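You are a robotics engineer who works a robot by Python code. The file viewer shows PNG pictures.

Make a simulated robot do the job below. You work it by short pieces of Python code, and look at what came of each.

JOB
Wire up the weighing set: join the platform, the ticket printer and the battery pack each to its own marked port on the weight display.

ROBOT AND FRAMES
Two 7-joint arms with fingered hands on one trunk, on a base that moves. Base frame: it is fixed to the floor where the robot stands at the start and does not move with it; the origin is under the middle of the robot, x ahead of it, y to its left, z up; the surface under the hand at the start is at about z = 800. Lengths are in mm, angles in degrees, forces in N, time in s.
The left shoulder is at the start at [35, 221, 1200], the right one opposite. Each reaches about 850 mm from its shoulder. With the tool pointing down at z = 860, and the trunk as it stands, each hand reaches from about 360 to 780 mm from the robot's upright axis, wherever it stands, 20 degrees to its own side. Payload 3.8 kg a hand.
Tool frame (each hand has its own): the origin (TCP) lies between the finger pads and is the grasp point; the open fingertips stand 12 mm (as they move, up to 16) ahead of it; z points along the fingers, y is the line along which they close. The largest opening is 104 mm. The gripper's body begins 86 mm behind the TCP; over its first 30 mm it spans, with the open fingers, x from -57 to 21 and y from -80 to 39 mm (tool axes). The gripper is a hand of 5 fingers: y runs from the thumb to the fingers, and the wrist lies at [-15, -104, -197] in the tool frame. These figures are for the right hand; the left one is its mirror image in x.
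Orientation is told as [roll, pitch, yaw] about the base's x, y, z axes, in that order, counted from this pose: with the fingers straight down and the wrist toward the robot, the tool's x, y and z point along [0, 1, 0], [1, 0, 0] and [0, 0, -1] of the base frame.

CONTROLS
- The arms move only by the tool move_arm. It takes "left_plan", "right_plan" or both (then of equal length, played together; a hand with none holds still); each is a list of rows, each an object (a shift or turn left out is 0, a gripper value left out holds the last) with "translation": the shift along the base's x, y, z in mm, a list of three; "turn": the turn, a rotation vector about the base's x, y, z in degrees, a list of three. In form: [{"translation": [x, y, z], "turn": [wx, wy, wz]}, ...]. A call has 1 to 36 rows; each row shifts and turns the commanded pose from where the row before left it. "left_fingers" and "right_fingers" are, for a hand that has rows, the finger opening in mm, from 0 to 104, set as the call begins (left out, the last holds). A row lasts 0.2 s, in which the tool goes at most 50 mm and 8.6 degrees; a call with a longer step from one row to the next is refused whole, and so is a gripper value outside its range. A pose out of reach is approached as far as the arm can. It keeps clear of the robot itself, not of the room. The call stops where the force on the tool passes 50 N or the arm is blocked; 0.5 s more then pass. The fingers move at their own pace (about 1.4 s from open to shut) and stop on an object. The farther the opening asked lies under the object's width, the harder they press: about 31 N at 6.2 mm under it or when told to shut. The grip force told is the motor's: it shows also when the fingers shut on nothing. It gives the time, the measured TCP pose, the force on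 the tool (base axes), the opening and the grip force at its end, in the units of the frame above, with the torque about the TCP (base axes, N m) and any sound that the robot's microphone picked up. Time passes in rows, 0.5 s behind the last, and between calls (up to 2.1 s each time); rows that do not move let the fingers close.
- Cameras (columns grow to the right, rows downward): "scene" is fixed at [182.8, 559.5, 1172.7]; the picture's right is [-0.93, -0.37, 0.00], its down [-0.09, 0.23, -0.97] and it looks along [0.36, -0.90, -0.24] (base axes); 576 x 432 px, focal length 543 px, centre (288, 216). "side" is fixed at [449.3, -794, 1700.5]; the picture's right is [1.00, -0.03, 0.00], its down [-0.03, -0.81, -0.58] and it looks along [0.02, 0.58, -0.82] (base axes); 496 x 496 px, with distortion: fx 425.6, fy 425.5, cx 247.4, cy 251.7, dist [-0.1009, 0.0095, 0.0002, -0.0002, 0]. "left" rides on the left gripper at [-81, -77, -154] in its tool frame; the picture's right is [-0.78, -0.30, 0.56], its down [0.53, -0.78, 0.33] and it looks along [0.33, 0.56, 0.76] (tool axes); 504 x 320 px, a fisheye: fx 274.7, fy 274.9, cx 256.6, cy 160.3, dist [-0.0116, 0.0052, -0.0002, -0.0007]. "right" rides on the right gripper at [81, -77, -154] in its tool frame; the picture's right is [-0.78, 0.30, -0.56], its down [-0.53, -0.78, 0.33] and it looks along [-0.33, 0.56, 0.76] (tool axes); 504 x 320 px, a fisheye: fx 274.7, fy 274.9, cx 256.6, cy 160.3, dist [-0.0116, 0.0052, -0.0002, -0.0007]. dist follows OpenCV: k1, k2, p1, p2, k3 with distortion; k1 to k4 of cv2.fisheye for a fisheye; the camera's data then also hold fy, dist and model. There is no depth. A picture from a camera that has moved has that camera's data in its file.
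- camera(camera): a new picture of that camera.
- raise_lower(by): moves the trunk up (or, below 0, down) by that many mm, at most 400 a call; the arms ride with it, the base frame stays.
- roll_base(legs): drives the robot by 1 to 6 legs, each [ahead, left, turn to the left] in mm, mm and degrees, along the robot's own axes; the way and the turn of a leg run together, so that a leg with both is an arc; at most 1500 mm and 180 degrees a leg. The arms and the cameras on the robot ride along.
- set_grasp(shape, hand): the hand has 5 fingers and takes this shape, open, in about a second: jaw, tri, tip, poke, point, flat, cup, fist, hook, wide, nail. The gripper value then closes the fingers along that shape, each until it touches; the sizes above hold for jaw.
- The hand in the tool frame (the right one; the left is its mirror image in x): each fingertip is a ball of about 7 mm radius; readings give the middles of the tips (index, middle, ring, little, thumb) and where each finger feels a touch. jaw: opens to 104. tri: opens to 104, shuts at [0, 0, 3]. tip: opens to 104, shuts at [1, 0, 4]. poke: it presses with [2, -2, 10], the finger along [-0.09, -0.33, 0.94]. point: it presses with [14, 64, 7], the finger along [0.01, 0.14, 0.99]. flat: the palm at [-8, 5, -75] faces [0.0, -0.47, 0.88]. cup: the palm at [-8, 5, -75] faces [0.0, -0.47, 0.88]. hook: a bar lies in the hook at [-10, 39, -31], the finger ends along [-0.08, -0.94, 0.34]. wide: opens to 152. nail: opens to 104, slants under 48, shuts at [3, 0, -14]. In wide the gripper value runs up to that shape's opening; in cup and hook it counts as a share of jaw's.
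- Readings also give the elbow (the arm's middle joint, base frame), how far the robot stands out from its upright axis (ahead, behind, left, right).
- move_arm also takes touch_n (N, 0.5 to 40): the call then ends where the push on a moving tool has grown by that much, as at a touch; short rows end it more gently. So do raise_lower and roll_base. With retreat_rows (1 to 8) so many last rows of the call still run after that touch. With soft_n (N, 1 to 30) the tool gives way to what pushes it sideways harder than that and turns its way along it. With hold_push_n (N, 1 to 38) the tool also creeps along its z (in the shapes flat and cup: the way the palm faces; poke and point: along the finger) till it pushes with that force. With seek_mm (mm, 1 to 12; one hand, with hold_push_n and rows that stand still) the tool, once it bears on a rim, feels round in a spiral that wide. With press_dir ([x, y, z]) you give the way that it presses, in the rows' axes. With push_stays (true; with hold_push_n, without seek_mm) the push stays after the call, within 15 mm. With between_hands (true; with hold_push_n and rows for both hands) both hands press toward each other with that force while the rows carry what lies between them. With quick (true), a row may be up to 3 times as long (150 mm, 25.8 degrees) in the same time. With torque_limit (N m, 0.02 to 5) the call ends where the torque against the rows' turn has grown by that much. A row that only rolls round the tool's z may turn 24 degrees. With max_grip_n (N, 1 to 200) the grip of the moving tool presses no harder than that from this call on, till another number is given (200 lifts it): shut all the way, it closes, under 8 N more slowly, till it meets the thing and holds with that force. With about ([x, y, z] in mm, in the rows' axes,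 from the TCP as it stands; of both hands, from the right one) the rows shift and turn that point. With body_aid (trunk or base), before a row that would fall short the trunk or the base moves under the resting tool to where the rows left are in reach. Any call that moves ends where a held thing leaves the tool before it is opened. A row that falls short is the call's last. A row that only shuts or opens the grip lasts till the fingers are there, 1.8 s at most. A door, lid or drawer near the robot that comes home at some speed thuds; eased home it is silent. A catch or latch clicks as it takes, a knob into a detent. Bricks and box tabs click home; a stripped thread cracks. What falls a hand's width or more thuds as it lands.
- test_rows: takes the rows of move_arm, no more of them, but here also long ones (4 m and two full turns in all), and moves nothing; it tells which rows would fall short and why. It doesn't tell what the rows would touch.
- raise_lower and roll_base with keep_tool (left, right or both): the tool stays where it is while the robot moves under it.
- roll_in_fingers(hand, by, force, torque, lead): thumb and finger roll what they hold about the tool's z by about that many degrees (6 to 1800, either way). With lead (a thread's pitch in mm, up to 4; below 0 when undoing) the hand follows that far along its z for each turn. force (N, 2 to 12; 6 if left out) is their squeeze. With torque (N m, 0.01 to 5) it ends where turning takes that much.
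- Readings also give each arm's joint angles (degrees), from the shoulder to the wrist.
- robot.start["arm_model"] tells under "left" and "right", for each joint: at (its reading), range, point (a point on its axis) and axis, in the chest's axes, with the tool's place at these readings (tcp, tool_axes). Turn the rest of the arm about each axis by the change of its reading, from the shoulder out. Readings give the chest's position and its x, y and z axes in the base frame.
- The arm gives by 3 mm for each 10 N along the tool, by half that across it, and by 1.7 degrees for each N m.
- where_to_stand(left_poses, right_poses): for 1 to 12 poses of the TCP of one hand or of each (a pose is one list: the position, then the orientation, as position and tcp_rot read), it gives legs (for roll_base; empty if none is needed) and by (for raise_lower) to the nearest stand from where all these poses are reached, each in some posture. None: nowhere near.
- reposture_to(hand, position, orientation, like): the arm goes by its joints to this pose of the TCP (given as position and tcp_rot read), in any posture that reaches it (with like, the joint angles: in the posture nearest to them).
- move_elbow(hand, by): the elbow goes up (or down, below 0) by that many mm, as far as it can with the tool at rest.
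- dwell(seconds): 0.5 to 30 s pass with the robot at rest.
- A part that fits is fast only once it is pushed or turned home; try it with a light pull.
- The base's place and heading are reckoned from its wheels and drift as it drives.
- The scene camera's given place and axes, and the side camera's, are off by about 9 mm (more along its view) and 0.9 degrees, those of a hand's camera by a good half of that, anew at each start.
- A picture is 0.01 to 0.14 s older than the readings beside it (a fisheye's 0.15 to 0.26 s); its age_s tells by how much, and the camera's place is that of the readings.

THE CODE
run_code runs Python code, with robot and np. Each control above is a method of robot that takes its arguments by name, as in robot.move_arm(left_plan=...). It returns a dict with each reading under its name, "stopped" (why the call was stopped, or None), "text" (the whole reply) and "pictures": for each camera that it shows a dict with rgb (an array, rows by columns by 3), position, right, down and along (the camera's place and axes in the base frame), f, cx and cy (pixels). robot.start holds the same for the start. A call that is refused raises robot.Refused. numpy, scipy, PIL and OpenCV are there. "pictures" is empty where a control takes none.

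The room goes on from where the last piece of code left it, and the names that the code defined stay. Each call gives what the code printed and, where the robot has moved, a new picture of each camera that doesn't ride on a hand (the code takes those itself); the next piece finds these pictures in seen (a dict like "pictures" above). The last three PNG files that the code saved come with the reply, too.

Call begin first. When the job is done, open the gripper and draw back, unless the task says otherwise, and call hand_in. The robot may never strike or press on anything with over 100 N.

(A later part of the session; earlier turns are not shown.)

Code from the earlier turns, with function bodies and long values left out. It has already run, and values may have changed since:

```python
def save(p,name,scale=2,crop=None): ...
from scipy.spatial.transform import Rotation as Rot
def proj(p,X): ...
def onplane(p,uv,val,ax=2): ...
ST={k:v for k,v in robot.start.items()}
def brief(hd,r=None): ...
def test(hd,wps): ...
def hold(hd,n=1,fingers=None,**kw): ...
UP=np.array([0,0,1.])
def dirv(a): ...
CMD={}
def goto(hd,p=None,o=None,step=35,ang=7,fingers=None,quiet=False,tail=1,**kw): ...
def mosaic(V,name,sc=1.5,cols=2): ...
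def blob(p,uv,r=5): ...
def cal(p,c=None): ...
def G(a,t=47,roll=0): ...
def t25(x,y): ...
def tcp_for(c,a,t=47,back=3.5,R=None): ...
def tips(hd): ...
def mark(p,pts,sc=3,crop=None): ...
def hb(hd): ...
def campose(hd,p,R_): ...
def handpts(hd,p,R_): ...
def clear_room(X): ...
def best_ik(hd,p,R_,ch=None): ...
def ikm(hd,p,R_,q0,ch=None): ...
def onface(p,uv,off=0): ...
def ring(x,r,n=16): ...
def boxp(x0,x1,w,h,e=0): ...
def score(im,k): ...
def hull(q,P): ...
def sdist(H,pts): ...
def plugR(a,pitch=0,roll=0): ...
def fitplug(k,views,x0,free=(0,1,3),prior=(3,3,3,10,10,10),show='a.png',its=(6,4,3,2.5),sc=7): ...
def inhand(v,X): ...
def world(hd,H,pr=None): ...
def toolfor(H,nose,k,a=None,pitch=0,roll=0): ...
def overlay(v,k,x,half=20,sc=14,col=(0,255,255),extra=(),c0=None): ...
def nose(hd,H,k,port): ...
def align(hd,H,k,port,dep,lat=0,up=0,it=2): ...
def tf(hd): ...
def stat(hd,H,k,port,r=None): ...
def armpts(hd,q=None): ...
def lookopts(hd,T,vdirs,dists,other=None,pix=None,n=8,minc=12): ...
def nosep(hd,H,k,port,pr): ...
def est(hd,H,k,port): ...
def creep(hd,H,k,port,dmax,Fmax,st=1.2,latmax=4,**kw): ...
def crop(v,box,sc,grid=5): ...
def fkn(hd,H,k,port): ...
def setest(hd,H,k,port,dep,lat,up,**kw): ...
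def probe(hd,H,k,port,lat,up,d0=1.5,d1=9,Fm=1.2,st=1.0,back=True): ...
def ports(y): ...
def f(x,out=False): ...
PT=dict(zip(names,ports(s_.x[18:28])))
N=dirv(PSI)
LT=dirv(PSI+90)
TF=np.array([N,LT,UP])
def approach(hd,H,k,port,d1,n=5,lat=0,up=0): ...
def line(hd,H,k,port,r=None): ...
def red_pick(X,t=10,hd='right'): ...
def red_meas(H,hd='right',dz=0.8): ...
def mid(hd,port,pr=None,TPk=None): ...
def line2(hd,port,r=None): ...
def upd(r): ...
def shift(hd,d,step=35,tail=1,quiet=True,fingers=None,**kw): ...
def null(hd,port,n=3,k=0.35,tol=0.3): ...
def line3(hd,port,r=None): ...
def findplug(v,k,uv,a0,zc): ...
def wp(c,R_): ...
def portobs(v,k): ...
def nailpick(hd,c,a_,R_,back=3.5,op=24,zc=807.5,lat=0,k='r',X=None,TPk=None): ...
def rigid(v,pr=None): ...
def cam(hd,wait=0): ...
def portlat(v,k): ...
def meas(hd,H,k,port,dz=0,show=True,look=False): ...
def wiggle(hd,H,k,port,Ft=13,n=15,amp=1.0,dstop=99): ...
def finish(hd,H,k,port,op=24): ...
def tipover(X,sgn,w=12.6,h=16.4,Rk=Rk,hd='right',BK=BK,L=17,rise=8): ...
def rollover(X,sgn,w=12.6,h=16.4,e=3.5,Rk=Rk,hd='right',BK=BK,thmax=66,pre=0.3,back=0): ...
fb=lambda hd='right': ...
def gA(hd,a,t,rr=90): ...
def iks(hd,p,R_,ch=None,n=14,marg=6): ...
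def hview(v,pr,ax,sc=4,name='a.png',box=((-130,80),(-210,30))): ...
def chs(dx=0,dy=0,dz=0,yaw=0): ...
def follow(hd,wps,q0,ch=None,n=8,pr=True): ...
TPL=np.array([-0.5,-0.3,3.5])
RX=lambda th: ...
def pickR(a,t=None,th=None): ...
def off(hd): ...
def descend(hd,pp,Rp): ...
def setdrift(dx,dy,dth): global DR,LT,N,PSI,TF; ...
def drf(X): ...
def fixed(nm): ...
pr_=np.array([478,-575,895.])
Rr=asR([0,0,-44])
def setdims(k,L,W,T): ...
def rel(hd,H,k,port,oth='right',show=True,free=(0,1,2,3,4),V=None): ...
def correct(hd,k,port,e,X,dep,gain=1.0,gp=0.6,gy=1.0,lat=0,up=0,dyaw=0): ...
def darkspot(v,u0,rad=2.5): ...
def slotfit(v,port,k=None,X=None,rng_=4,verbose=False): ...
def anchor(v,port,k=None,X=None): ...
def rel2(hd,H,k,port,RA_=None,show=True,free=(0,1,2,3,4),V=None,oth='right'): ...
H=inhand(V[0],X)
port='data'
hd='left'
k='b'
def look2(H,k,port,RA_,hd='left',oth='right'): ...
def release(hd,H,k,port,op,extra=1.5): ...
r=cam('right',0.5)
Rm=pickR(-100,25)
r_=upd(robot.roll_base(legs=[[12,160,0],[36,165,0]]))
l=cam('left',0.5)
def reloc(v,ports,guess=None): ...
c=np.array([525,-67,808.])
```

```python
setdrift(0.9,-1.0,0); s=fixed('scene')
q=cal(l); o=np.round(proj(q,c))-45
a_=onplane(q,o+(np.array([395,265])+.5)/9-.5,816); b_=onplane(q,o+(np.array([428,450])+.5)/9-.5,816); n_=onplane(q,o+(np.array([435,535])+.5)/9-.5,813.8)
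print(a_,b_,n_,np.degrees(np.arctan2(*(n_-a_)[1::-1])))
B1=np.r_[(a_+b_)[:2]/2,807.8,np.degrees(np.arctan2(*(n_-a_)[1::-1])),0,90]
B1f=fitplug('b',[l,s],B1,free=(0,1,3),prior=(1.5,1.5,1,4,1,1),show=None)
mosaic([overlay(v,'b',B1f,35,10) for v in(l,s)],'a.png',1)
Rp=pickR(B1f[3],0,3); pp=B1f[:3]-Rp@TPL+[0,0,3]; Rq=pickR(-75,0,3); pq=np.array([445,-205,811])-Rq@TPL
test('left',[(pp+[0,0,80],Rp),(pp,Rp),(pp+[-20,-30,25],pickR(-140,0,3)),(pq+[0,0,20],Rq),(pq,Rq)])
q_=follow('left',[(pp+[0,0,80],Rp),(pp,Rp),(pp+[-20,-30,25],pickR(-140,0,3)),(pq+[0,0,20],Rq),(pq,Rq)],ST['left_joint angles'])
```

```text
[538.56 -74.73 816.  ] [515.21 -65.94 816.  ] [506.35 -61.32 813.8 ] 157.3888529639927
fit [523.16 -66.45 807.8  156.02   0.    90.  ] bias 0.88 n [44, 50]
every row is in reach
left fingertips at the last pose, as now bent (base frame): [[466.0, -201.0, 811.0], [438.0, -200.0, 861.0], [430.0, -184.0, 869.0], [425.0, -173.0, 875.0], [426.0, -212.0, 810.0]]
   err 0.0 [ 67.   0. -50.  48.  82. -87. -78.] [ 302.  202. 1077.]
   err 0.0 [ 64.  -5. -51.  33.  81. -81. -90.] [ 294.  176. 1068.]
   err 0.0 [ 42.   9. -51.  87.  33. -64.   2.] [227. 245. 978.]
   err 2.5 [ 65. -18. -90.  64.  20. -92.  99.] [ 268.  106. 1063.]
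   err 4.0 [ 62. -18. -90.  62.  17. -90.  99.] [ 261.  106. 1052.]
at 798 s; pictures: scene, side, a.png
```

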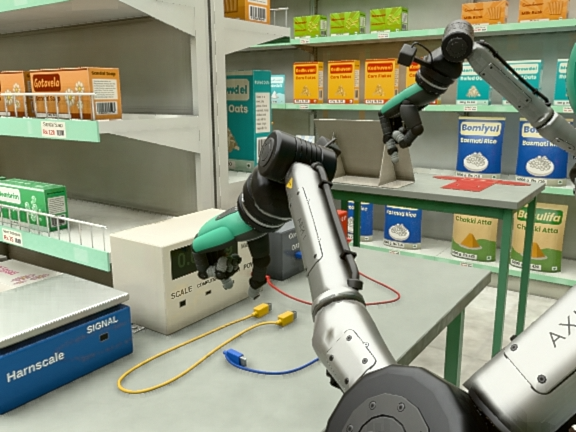

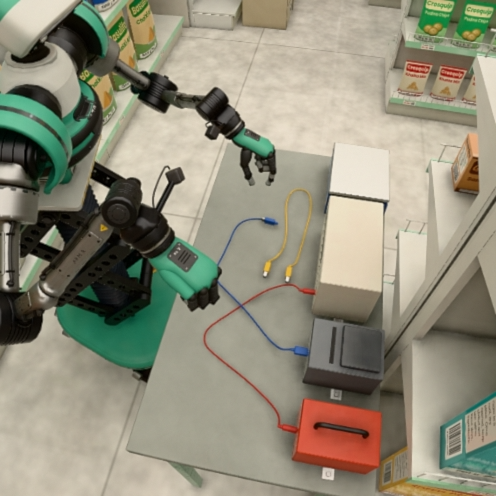

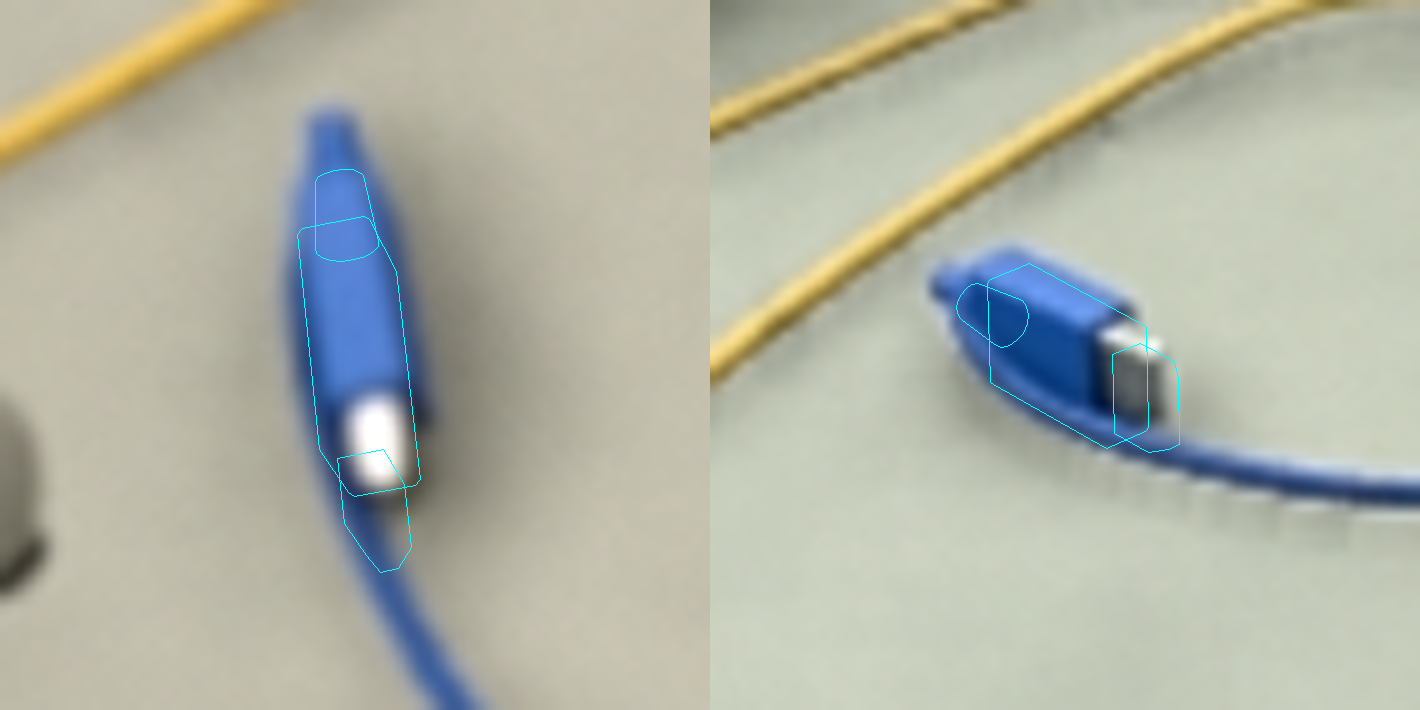

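```python
B1=np.array([528,-70,807.8,157.5,0,90]); Rp=pickR(B1[3],0,3); pp=np.array([B1[0],B1[1],812.5])+2*dirv(B1[3])-Rp@TPL
goto('left',pp+[0,0,90],Rp,step=15,ang=6,quiet=True); goto('left',pp+[0,0,22],Rp,step=12,tail=2,touch_n=3)
l=cam('left',0.5); s=fixed('scene'); d=fixed('side'); print(tips('left')[[0,4]])
mosaic([overlay(v,'b',B1,45,7) for v in(l,s)],'a.png',1)
```

```text
left t 805.5 stop None p [528.8, -68.1, 840.7] rot [-0.1, -3.1, -112.2] F [0.5, -0.6, -0.9] T [-0.02, -0.03, 0.01] w 24.7 g 0.0 q [66.2, -1.8, -55.3, 38.3, 85.4, -80.7, -84.4] el [304.1, 192.9, 1076.5]
[[520.39 -86.18 838.58]
 [536.31 -48.77 836.68]]
at 806 s; pictures: scene, side, a.png
```

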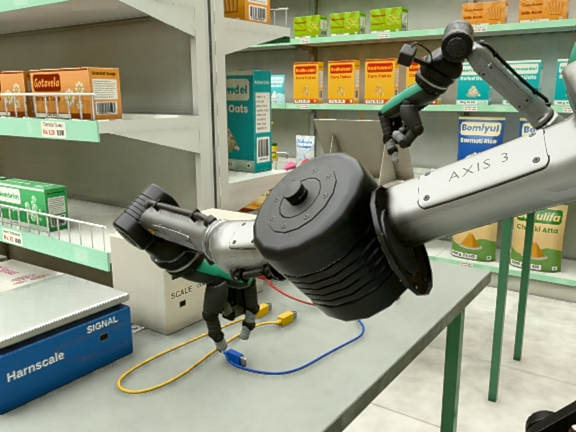

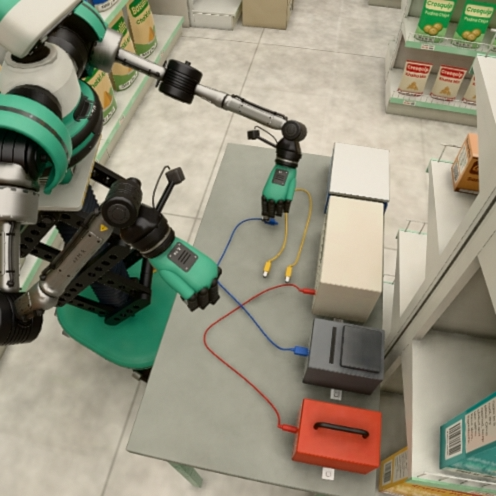

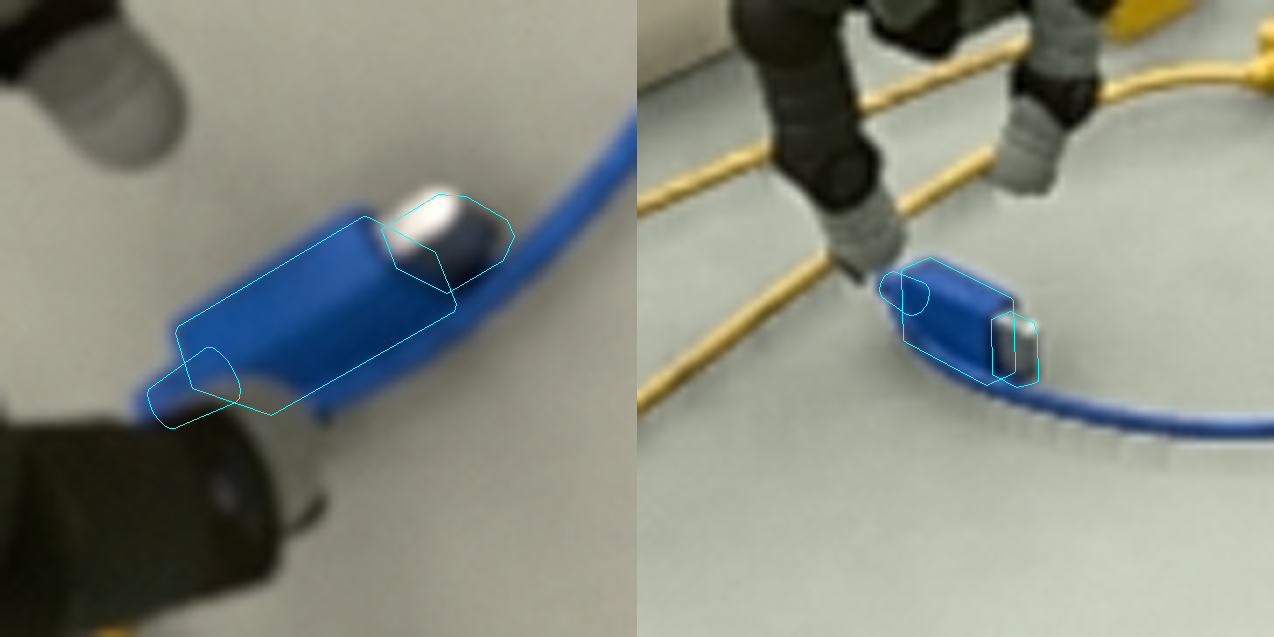

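```python
r_=shift('left',[-0.5,-2.5,-23.5],step=4,tail=2,touch_n=2); print(tips('left')[[0,4]],r_['stopped'])
r_=hold('left',7,0,max_grip_n=9); brief('left'); hb('left')
shift('left',10*UP,step=4,tail=2); hb('left')
l=cam('left',0.5); s=fixed('scene'); mosaic([overlay(v,None,B1,45,7) for v in(l,s)],'a.png',1)
```

```text
[[519.49 -87.68 813.58]
 [535.41 -50.27 811.68]] None
left t 810.4 stop None p [528.0, -69.6, 815.7] rot [-0.1, -3.1, -112.2] F [-0.1, 0.8, 0.0] T [-0.03, -0.02, -0.03] w 6.5 g 8.8 q [68.7, -2.8, -66.2, 32.4, 96.2, -75.8, -88.4] el [303.4, 183.3, 1081.7]
   tips [-0.9, 11.5, 4.1] [0.3, -8.2, 3.1] touch [[-0.3, 6.7, 4.1], None, None, None, [-0.1, -3.2, 3.2]]
   tips [-0.9, 11.5, 4.1] [0.3, -8.2, 3.1] touch [[-1.9, 7.0, 4.2], None, None, None, [-0.3, -2.8, 3.4]]
at 812 s; pictures: scene, side, a.png
```

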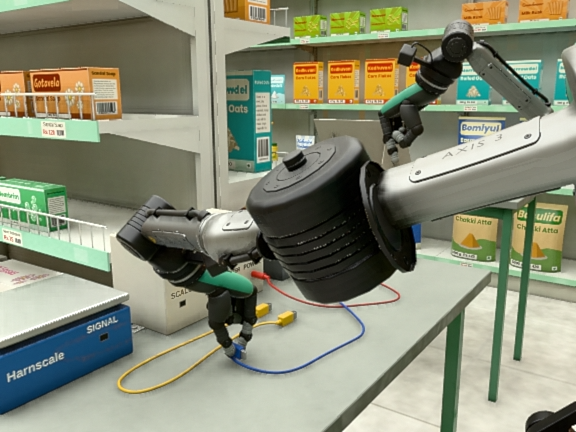

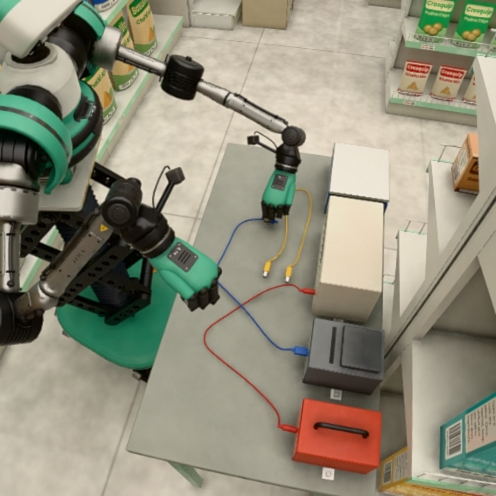

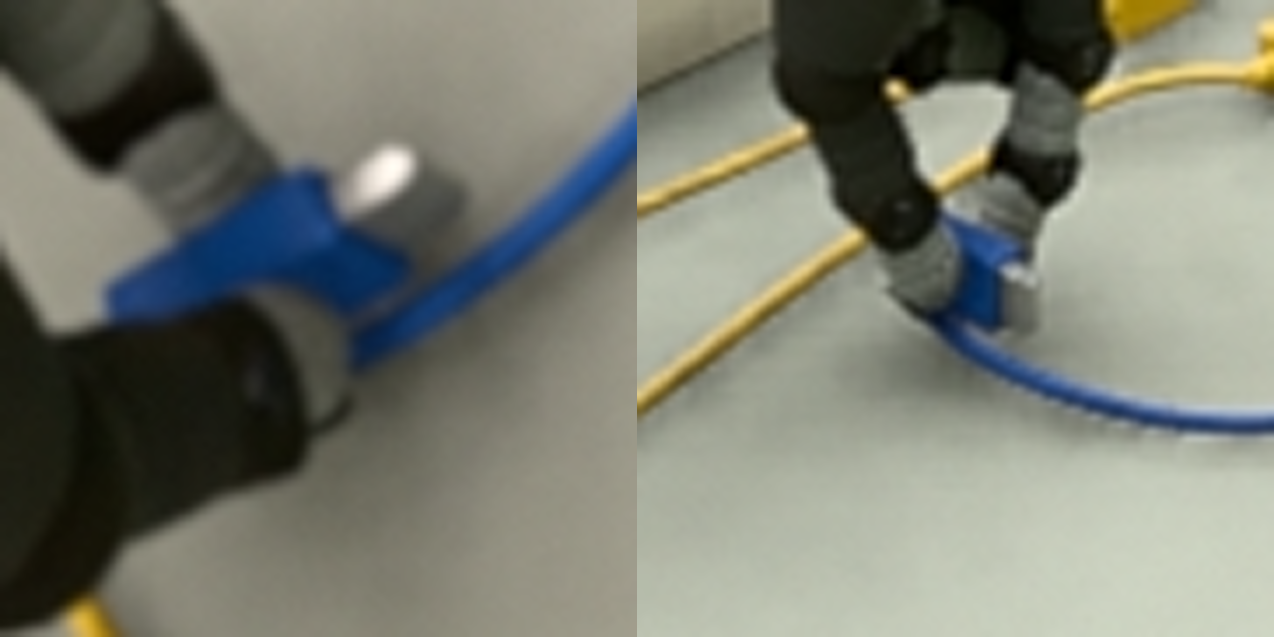

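```python
zc=CMD['left'][0][2]
def pk(x,y,z,a): R_=pickR(a,0,3); p=np.array([x,y,0.])-R_@TPL; p[2]=z; return p,R_
goto('left',*pk(528,-90,zc+8,-145),step=8,ang=5,quiet=True)
goto('left',*pk(490,-140,zc+8,-110),step=8,ang=5,quiet=True)
goto('left',*pk(452,-188,zc+4,-88),step=8,ang=5); hb('left')
l=cam('left',0.5); save(l,'l.png',2)
```

```text
left t 818.9 stop None p [452.2, -186.4, 830.8] rot [0.3, -3.1, 2.0] F [-0.5, -0.3, -0.4] T [0.03, 0.02, 0.0] w 6.5 g 9.1 q [60.7, -9.6, -85.7, 74.2, 14.6, -86.7, 85.9] el [274.0, 144.2, 1041.2]
   tips [-0.9, 11.5, 4.1] [0.3, -8.2, 3.1] touch [[-0.6, 7.6, 4.3], None, None, None, [-0.3, -3.4, 2.3]]
at 819 s; pictures: scene, side, l.png
```

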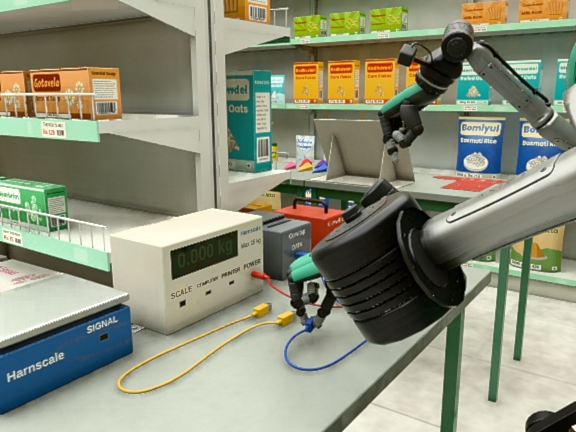

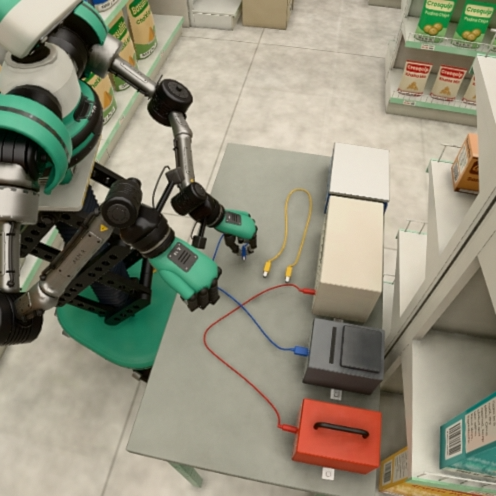

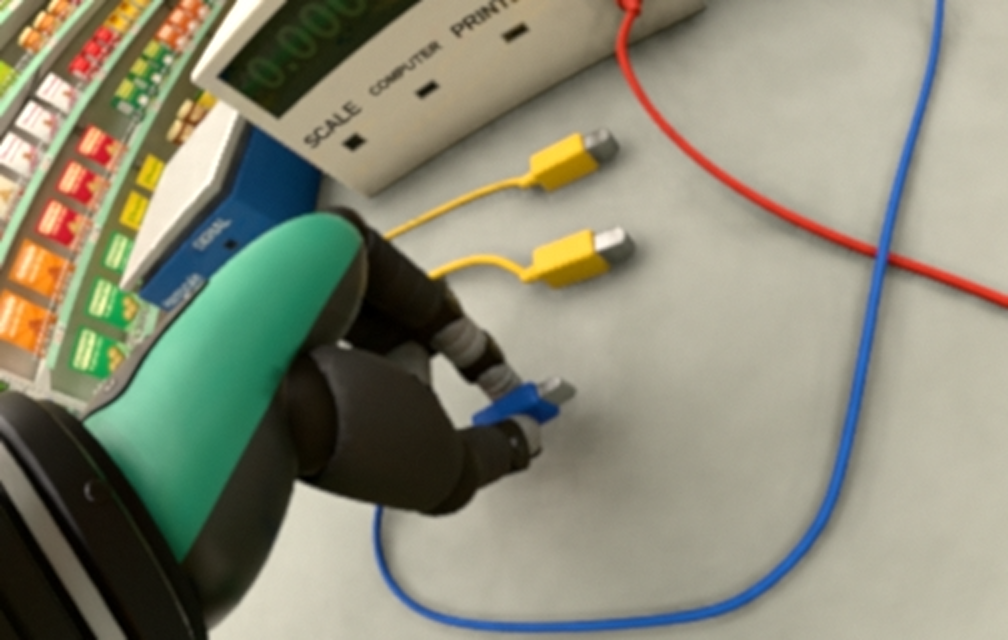

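```python
r_=shift('left',-12*UP,step=4,tail=0,touch_n=2); r_=shift('left',-5*UP,step=1,tail=1,touch_n=1.2); print(r_['stopped']); brief('left')
hold('left',4,28); shift('left',45*UP,step=10,tail=2)
l=cam('left',0.5); save(l,'l.png',2); s=fixed('scene')
for dims in[(27,17,13),(26.5,16.2,12.2),(26.5,16,12)]:
    setdims('y',*dims); print(dims); Y1=fitplug('y',[l,s],[568,-242,807.7,-99,0,90],free=(0,1,3),show='a.png')
print(reloc(l,['scale','comp','printer']))
```

```text
stopped in row 5 (left hand): the force on the tool changed by as much as was asked; the commanded pose now lies on the row's line, as far along as the tool got
left t 821.9 stop stopped in row 5 (left hand): the force on the tool changed by as much as was asked; the commanded pose now lies on the row's line, as far along as the tool got p [453.3, -184.5, 815.8] rot [0.2, -3.1, 2.0] F [-0.4, 0.3, 1.3] T [-0.02, -0.02, 0.0] w 6.6 g 9.3 q [59.5, -9.8, -86.4, 72.3, 13.6, -84.7, 86.3] el [266.6, 145.1, 1034.4]
(27, 17, 13)
fit [ 565.76 -237.73  807.7  -103.75    0.     90.  ] bias -0.61 n [62, 59]
(26.5, 16.2, 12.2)
fit [ 565.82 -237.63  807.7  -103.57    0.     90.  ] bias -0.18 n [62, 59]
(26.5, 16, 12)
fit [ 565.84 -237.67  807.7  -103.59    0.     90.  ] bias -0.1 n [62, 59]
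scale [0.6 0.4] [-1.53 -1.27 -0.04]
comp [0.5 0.6] [-1.61 -0.66 -0.04]
printer [0.4 0.7] [-1.66 -0.22 -0.04]
[[-1.77 -0.91 -0.04]
 [-1.71 -0.29 -0.04]
 [-1.67  0.14 -0.04]]
at 826 s; pictures: scene, side, l.png, a.png
```

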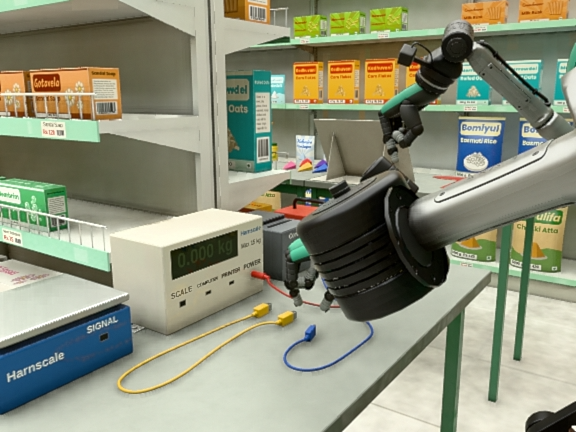

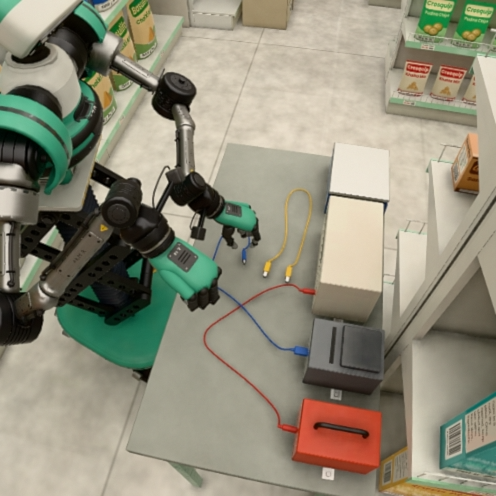

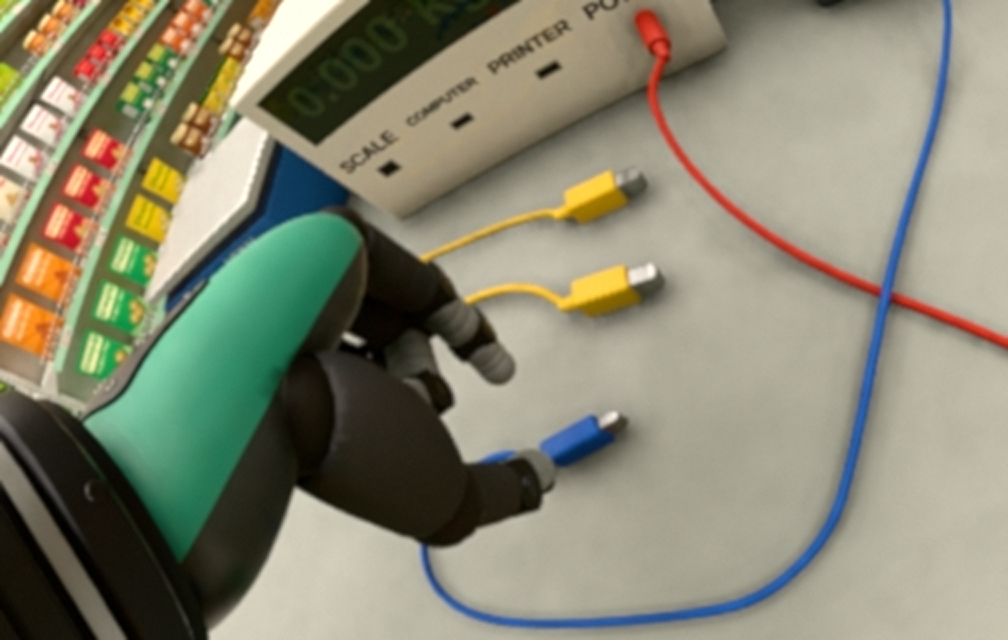

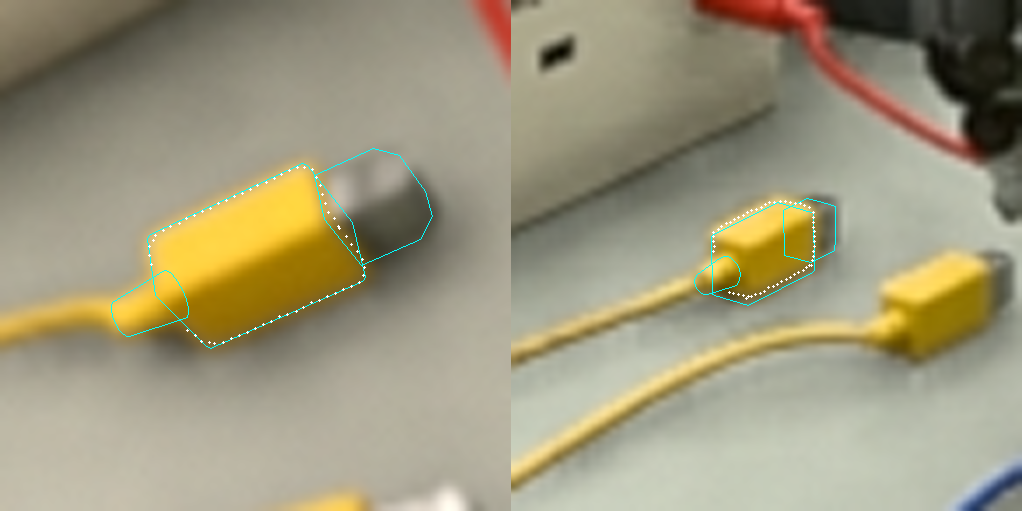

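```python
setdrift(0,-1,0)
TPY=np.array([-0.5,1.2,3.5])
Rp=pickR(Y1[3]); pp=Y1[:3]-Rp@TPY+[0,0,2.5]
Hn=(Rp.T@(Y1[:3]-pp),Rp.T@plugR(*Y1[3:])); pS,RS=toolfor(Hn,PT['signal'],'y')
def slerp(R0_,R1,u): return Rot.from_rotvec(Rot.from_matrix(R1@R0_.T).as_rotvec()*u).as_matrix()@R0_
W=[(pp+[-20,10,70],Rp),(pp,Rp),(pp+[-30,60,150],Rp),(np.array([470,20,1030.]),slerp(Rp,RS,0.6)),(pS-90*N+60*UP,RS),(pS+12*N,RS)]
q_=follow('left',W,ST['left_joint angles']); rr=test('left',W)
if 'every row' in rr['text']:
    goto('left',pp+[-20,10,70],Rp,step=15,ang=5,fingers=26,quiet=True); goto('left',pp+[0,0,30],Rp,step=10,tail=2,touch_n=3)
    l=cam('left',0.5); save(l,'l.png',2); print(tips('left')[[0,4]])
```

```text
err 0.0 [ 61.   2. -75.  70.  32. -38.  76.] [ 284.  208. 1040.]
   err 0.0 [ 59.  -6. -78.  49.  36. -24.  69.] [ 273.  164. 1035.]
   err 0.0 [ 65.  14. -71.  88.  38. -48.  76.] [ 294.  268. 1062.]
   err 0.0 [ 45.  47. -42. 123.  63. -66. 128.] [ 192.  424. 1047.]
   err 0.0 [ 39.  33. -40.  91.  71. -59. 145.] [201. 366. 999.]
   err 0.0 [ 54.  12. -41.  47.  76. -55. 120.] [ 270.  267. 1024.]
every row is in reach
left fingertips at the last pose, as now bent (base frame): [[675.0, 14.0, 824.0], [646.0, 55.0, 854.0], [628.0, 55.0, 858.0], [616.0, 55.0, 860.0], [677.0, 11.0, 866.0]]
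left t 831.4 stop None p [564.7, -236.9, 841.9] rot [-38.1, -4.4, -9.8] F [-1.0, -0.1, -0.7] T [0.0, 0.01, -0.02] w 26.6 g 0.1 q [66.5, -3.4, -86.6, 54.5, 38.5, -26.1, 79.4] el [291.9, 176.3, 1062.6]
[[ 583.88 -244.15  841.75]
 [ 542.91 -235.34  838.46]]
at 832 s; pictures: scene, side, l.png
```

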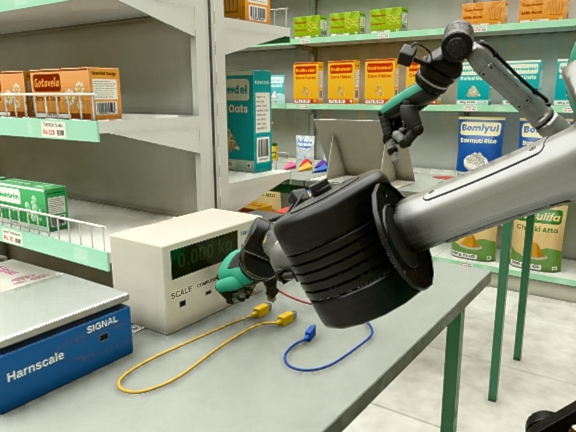

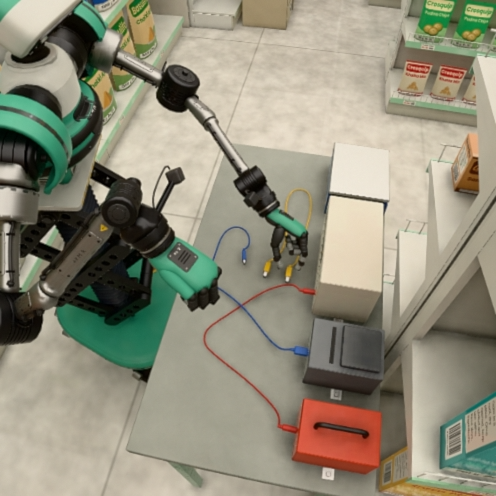

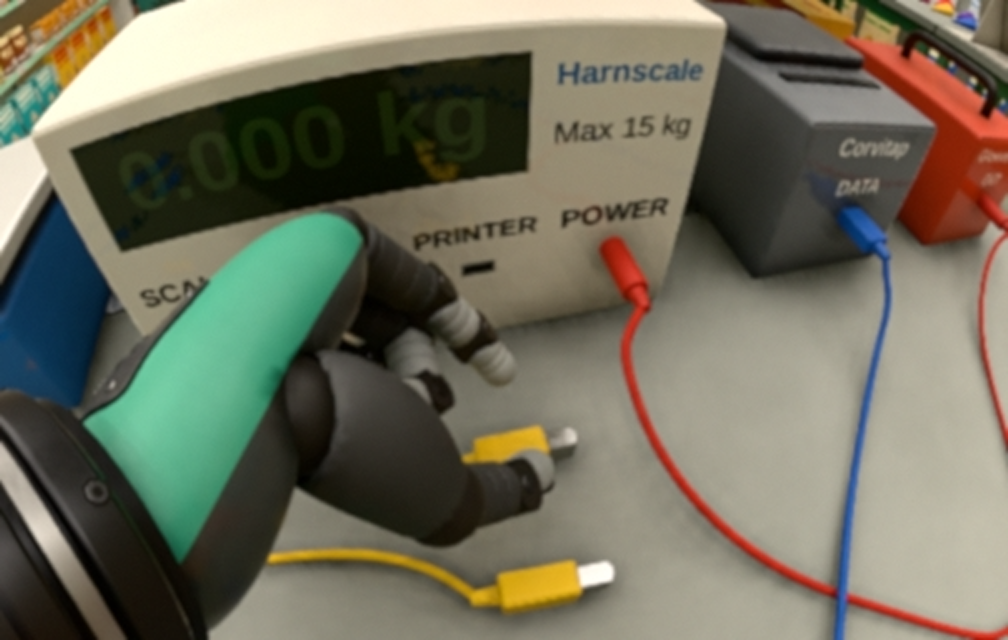

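```python
hold('left',1,22)
if descend('left',pp,Rp):
    shift('left',0.6*UP,tail=1); r_=hold('left',6,0,max_grip_n=12); brief('left'); hb('left')
    l0=cam('left'); r_=shift('left',25*UP,step=5,tail=2); hb('left'); l=cam('left',0.5)
    X0=fitplug('y',[l0],Y1+[0,0,1.5,0,0,0],free=(0,1,3),show=None); H0=inhand(l0,X0); print(H0[0])
    Xw=world('left',H0,(l['tcp'],l['R'])); mosaic([overlay(l0,'y',X0,35,8),overlay(l,'y',Xw,35,8)],'a.png',1)
```

```text
off [ 0.1  -0.91 -1.  ] [0.3  0.18 0.16]
3.0 [-0.13  0.27  0.11] [813.21 811.63] None
2.0 [ 0.06 -0.32  0.07] [812.02 810.45] None
1.0 [-0.09  0.   -0.22] [811.16 809.56] None
0.0 [0.23 0.26 1.81] [810.39 809.43] [None, None, None, None, [4.6, -21.8, 11.7]]
left t 842.9 stop None p [564.6, -235.2, 813.3] rot [-37.9, -4.6, -9.7] F [-0.7, 0.7, 0.2] T [0.01, 0.03, -0.01] w 10.1 g 12.1 q [64.1, -5.5, -87.0, 49.1, 38.3, -22.3, 77.6] el [282.6, 167.7, 1051.5]
   tips [-1.7, 11.3, 4.2] [0.3, -11.1, 3.5] touch [[-0.6, 7.1, 2.1], None, None, None, [0.3, -5.7, 2.3]]
   tips [-1.7, 11.3, 4.2] [0.3, -11.1, 3.5] touch [[-1.1, 7.7, 3.1], None, None, None, [0.2, -6.4, 2.5]]
fit [ 563.9  -238.17  809.2  -105.4     0.     90.  ] bias -0.01 n [42]
[-0.33 -0.56  5.84]
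at 846 s; pictures: scene, side, a.png
```

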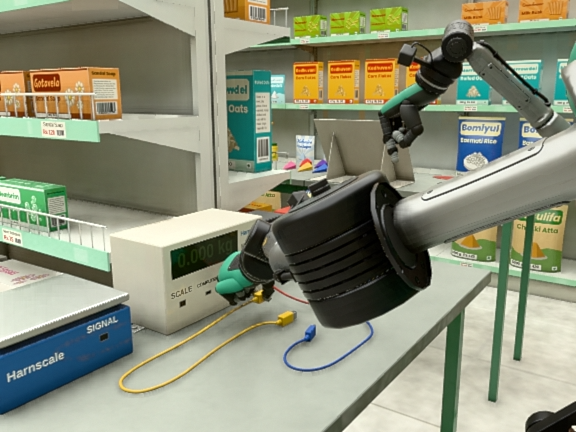

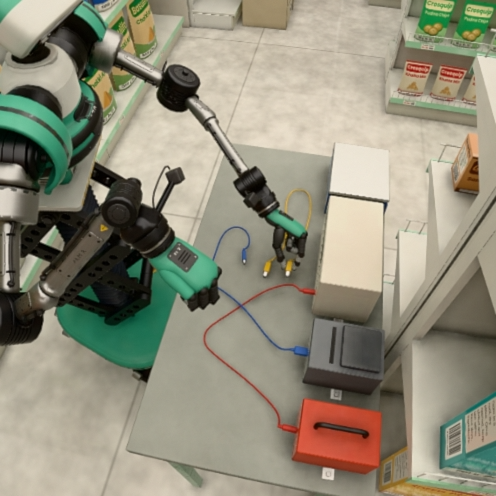

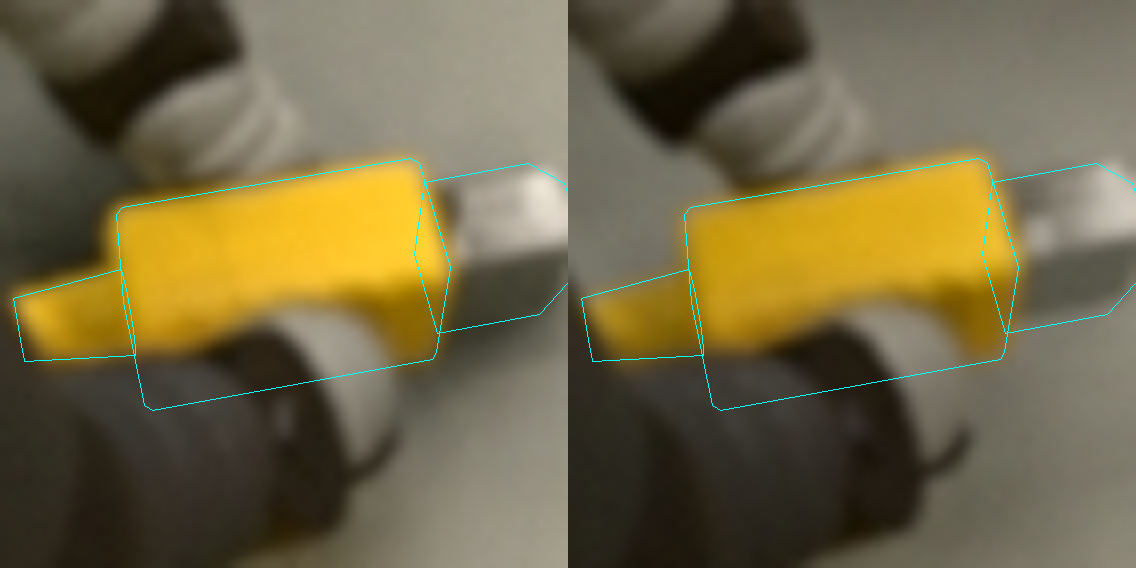

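```python
X0=fitplug('y',[l0],Y1,free=(0,1,3),show=None); H=inhand(l0,X0); print(H[0])
pS,RS=toolfor(H,PT['signal'],'y')
goto('left',pp+[-30,60,150],Rp,step=15,quiet=True,max_grip_n=14)
goto('left',[470,20,1030.],slerp(Rp,RS,0.6),step=14,ang=4); hb('left')
d=fixed('side'); save(d,'d.png',4,(170,120,400,350))
```

```text
fit [ 564.72 -238.79  807.7  -105.59    0.     90.  ] bias -0.01 n [43]
[0.27 0.24 7.37]
left t 852.6 stop None p [469.6, 18.3, 1030.5] rot [-60.7, 49.6, 27.3] F [0.6, -0.7, -0.8] T [0.03, 0.03, -0.01] w 9.5 g 14.3 q [59.9, 53.8, -57.8, 122.4, 69.1, -58.2, 133.5] el [206.1, 446.7, 1099.2]
   tips [-0.5, 10.9, 4.4] [-0.2, -11.9, 2.9] touch [[-1.0, 7.6, 2.6], None, None, None, [-0.1, -6.1, 2.7]]
at 853 s; pictures: scene, side, d.png
```

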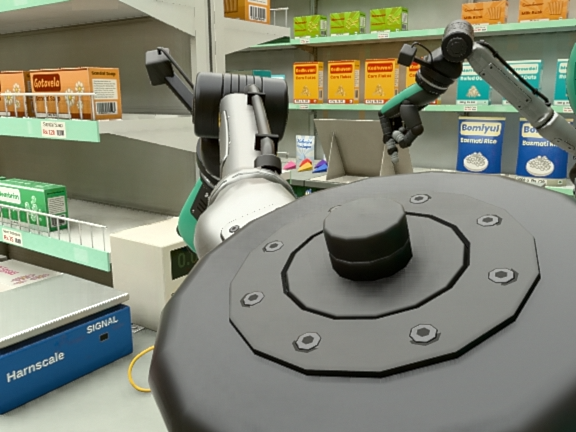

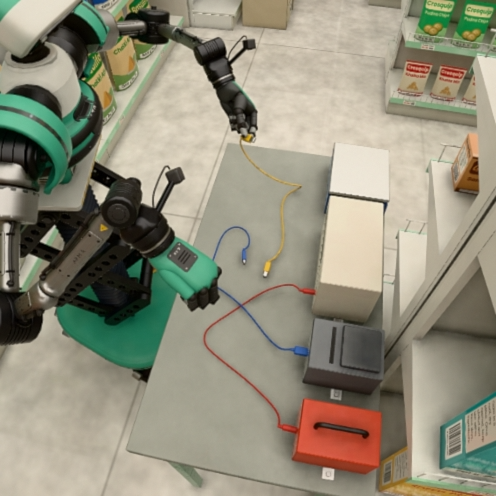

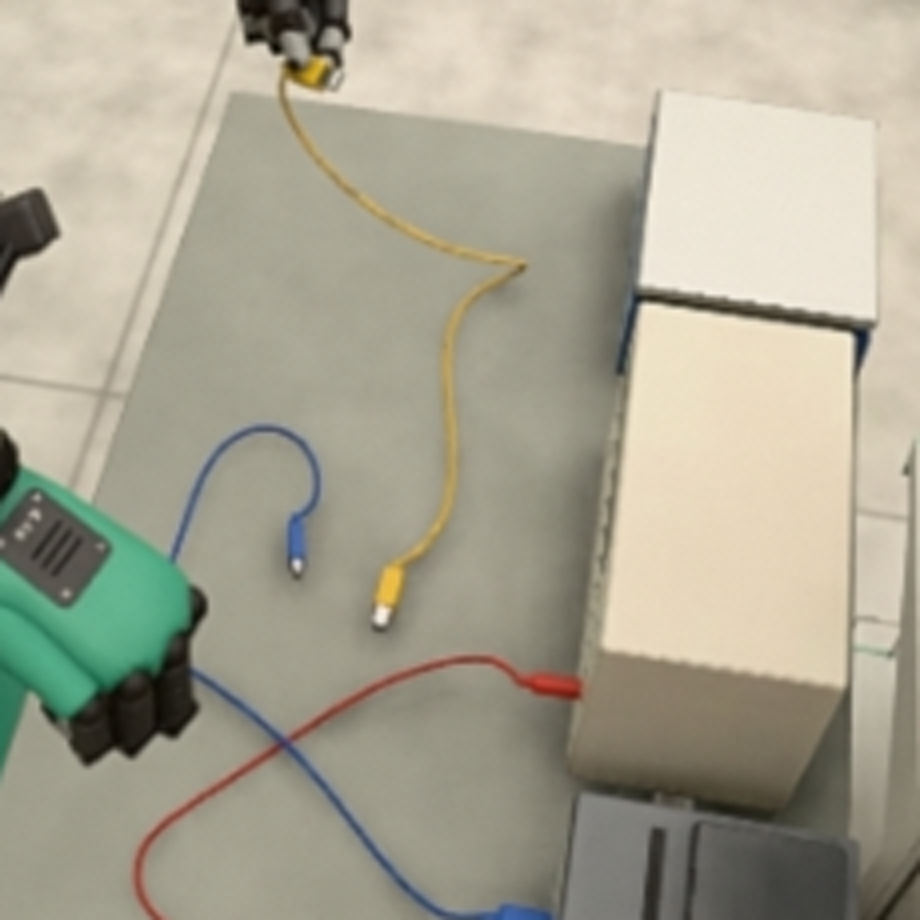

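```python
R6=slerp(Rp,RS,0.6)
W=[(np.array([470,-70,1060.]),R6),(np.array([430,-90,1200.]),R6)]
q_=follow('left',W,ST['left_joint angles']); rr=test('left',W)
if 'every row' in rr['text']:
    goto('left',*W[0],step=14,quiet=True); goto('left',*W[1],step=14); hb('left')
d=fixed('side'); save(d,'d.png',3,(140,40,400,350))
```

```text
err 0.0 [ 67.  37. -62. 117.  61. -66. 145.] [ 264.  377. 1094.]
   err 0.0 [ 83.  29. -54. 118.  73. -82. 154.] [ 302.  344. 1160.]
every row is in reach
left fingertips at the last pose, as now bent (base frame): [[438.0, -89.0, 1191.0], [418.0, -32.0, 1215.0], [404.0, -24.0, 1210.0], [392.0, -19.0, 1206.0], [425.0, -95.0, 1208.0]]
left t 857.1 stop None p [430.5, -90.0, 1200.1] rot [-60.6, 49.5, 27.3] F [-0.4, -0.3, 0.1] T [0.03, -0.02, 0.02] w 9.6 g 14.2 q [82.8, 28.5, -53.5, 118.0, 72.3, -82.7, 153.5] el [300.2, 343.3, 1157.3]
   tips [-0.5, 10.9, 4.4] [-0.2, -11.9, 2.9] touch [[-1.5, 6.6, 2.8], None, None, None, [0.1, -5.9, 3.2]]
at 858 s; pictures: scene, side, d.png
```

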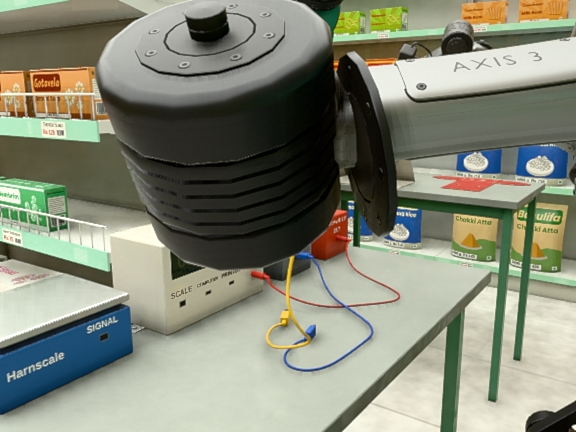

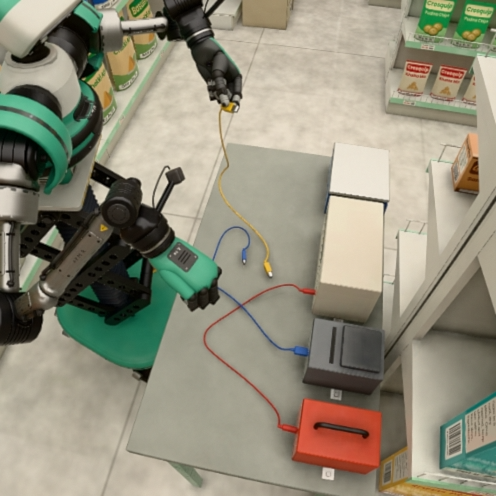

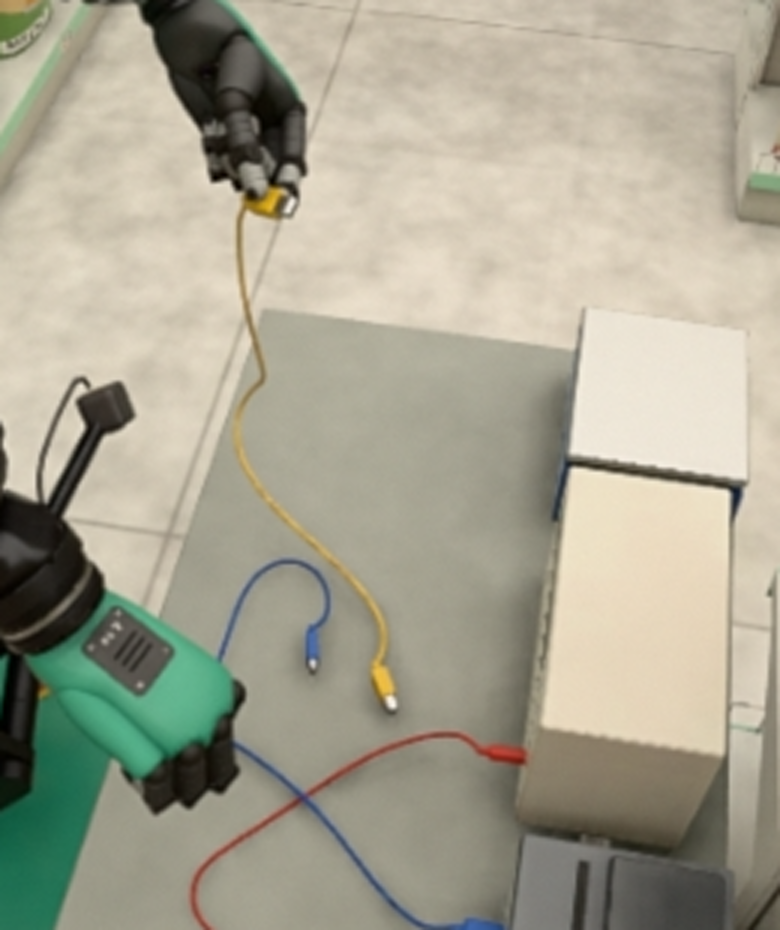

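```python
W=[(np.array([445,-60,1040.]),R6),(np.array([520,0,950.]),slerp(Rp,RS,0.85)),(pS-75*N+50*UP,RS),(pS-35*N+20*UP,RS)]
q_=follow('left',W,ST['left_joint angles']); rr=test('left',W)
if 'every row' in rr['text']:
    goto('left',*W[0],step=14,quiet=True); upd(robot.move_elbow(hand='left',by=-50)); CMD['left']=None
    for w in W[1:]: goto('left',*w,step=12,ang=4,quiet=True)
    brief('left'); hb('left')
d=fixed('side'); save(d,'d.png',3,(140,40,400,350)); l=cam('left',0.5); save(l,'l.png',2)
```

```text
err 0.0 [ 63.  41. -62. 123.  58. -65. 147.] [ 247.  394. 1085.]
   err 0.0 [ 53.  43. -59. 106.  69. -53. 150.] [ 216.  406. 1054.]
   err 0.0 [ 51.  37. -56.  85.  82. -52. 145.] [ 227.  379. 1037.]
   err 0.0 [ 54.  28. -56.  69.  85. -51. 135.] [ 250.  338. 1032.]
every row is in reach
left fingertips at the last pose, as now bent (base frame): [[630.0, 25.0, 855.0], [595.0, 76.0, 876.0], [578.0, 75.0, 879.0], [565.0, 74.0, 882.0], [630.0, 23.0, 877.0]]
left t 868.5 stop None p [628.9, 29.0, 867.9] rot [16.5, 82.3, 132.0] F [0.5, -0.3, 0.4] T [-0.03, -0.02, 0.0] w 8.0 g 13.3 q [47.0, 22.7, -42.3, 69.5, 73.9, -58.6, 134.4] el [241.5, 316.1, 1002.3]
   tips [-1.6, 10.0, 4.3] [0.2, -12.3, 2.6] touch [[-1.8, 6.6, 3.3], None, None, None, [-0.4, -7.2, 3.5]]
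at 869 s; pictures: scene, side, d.png, l.png
```

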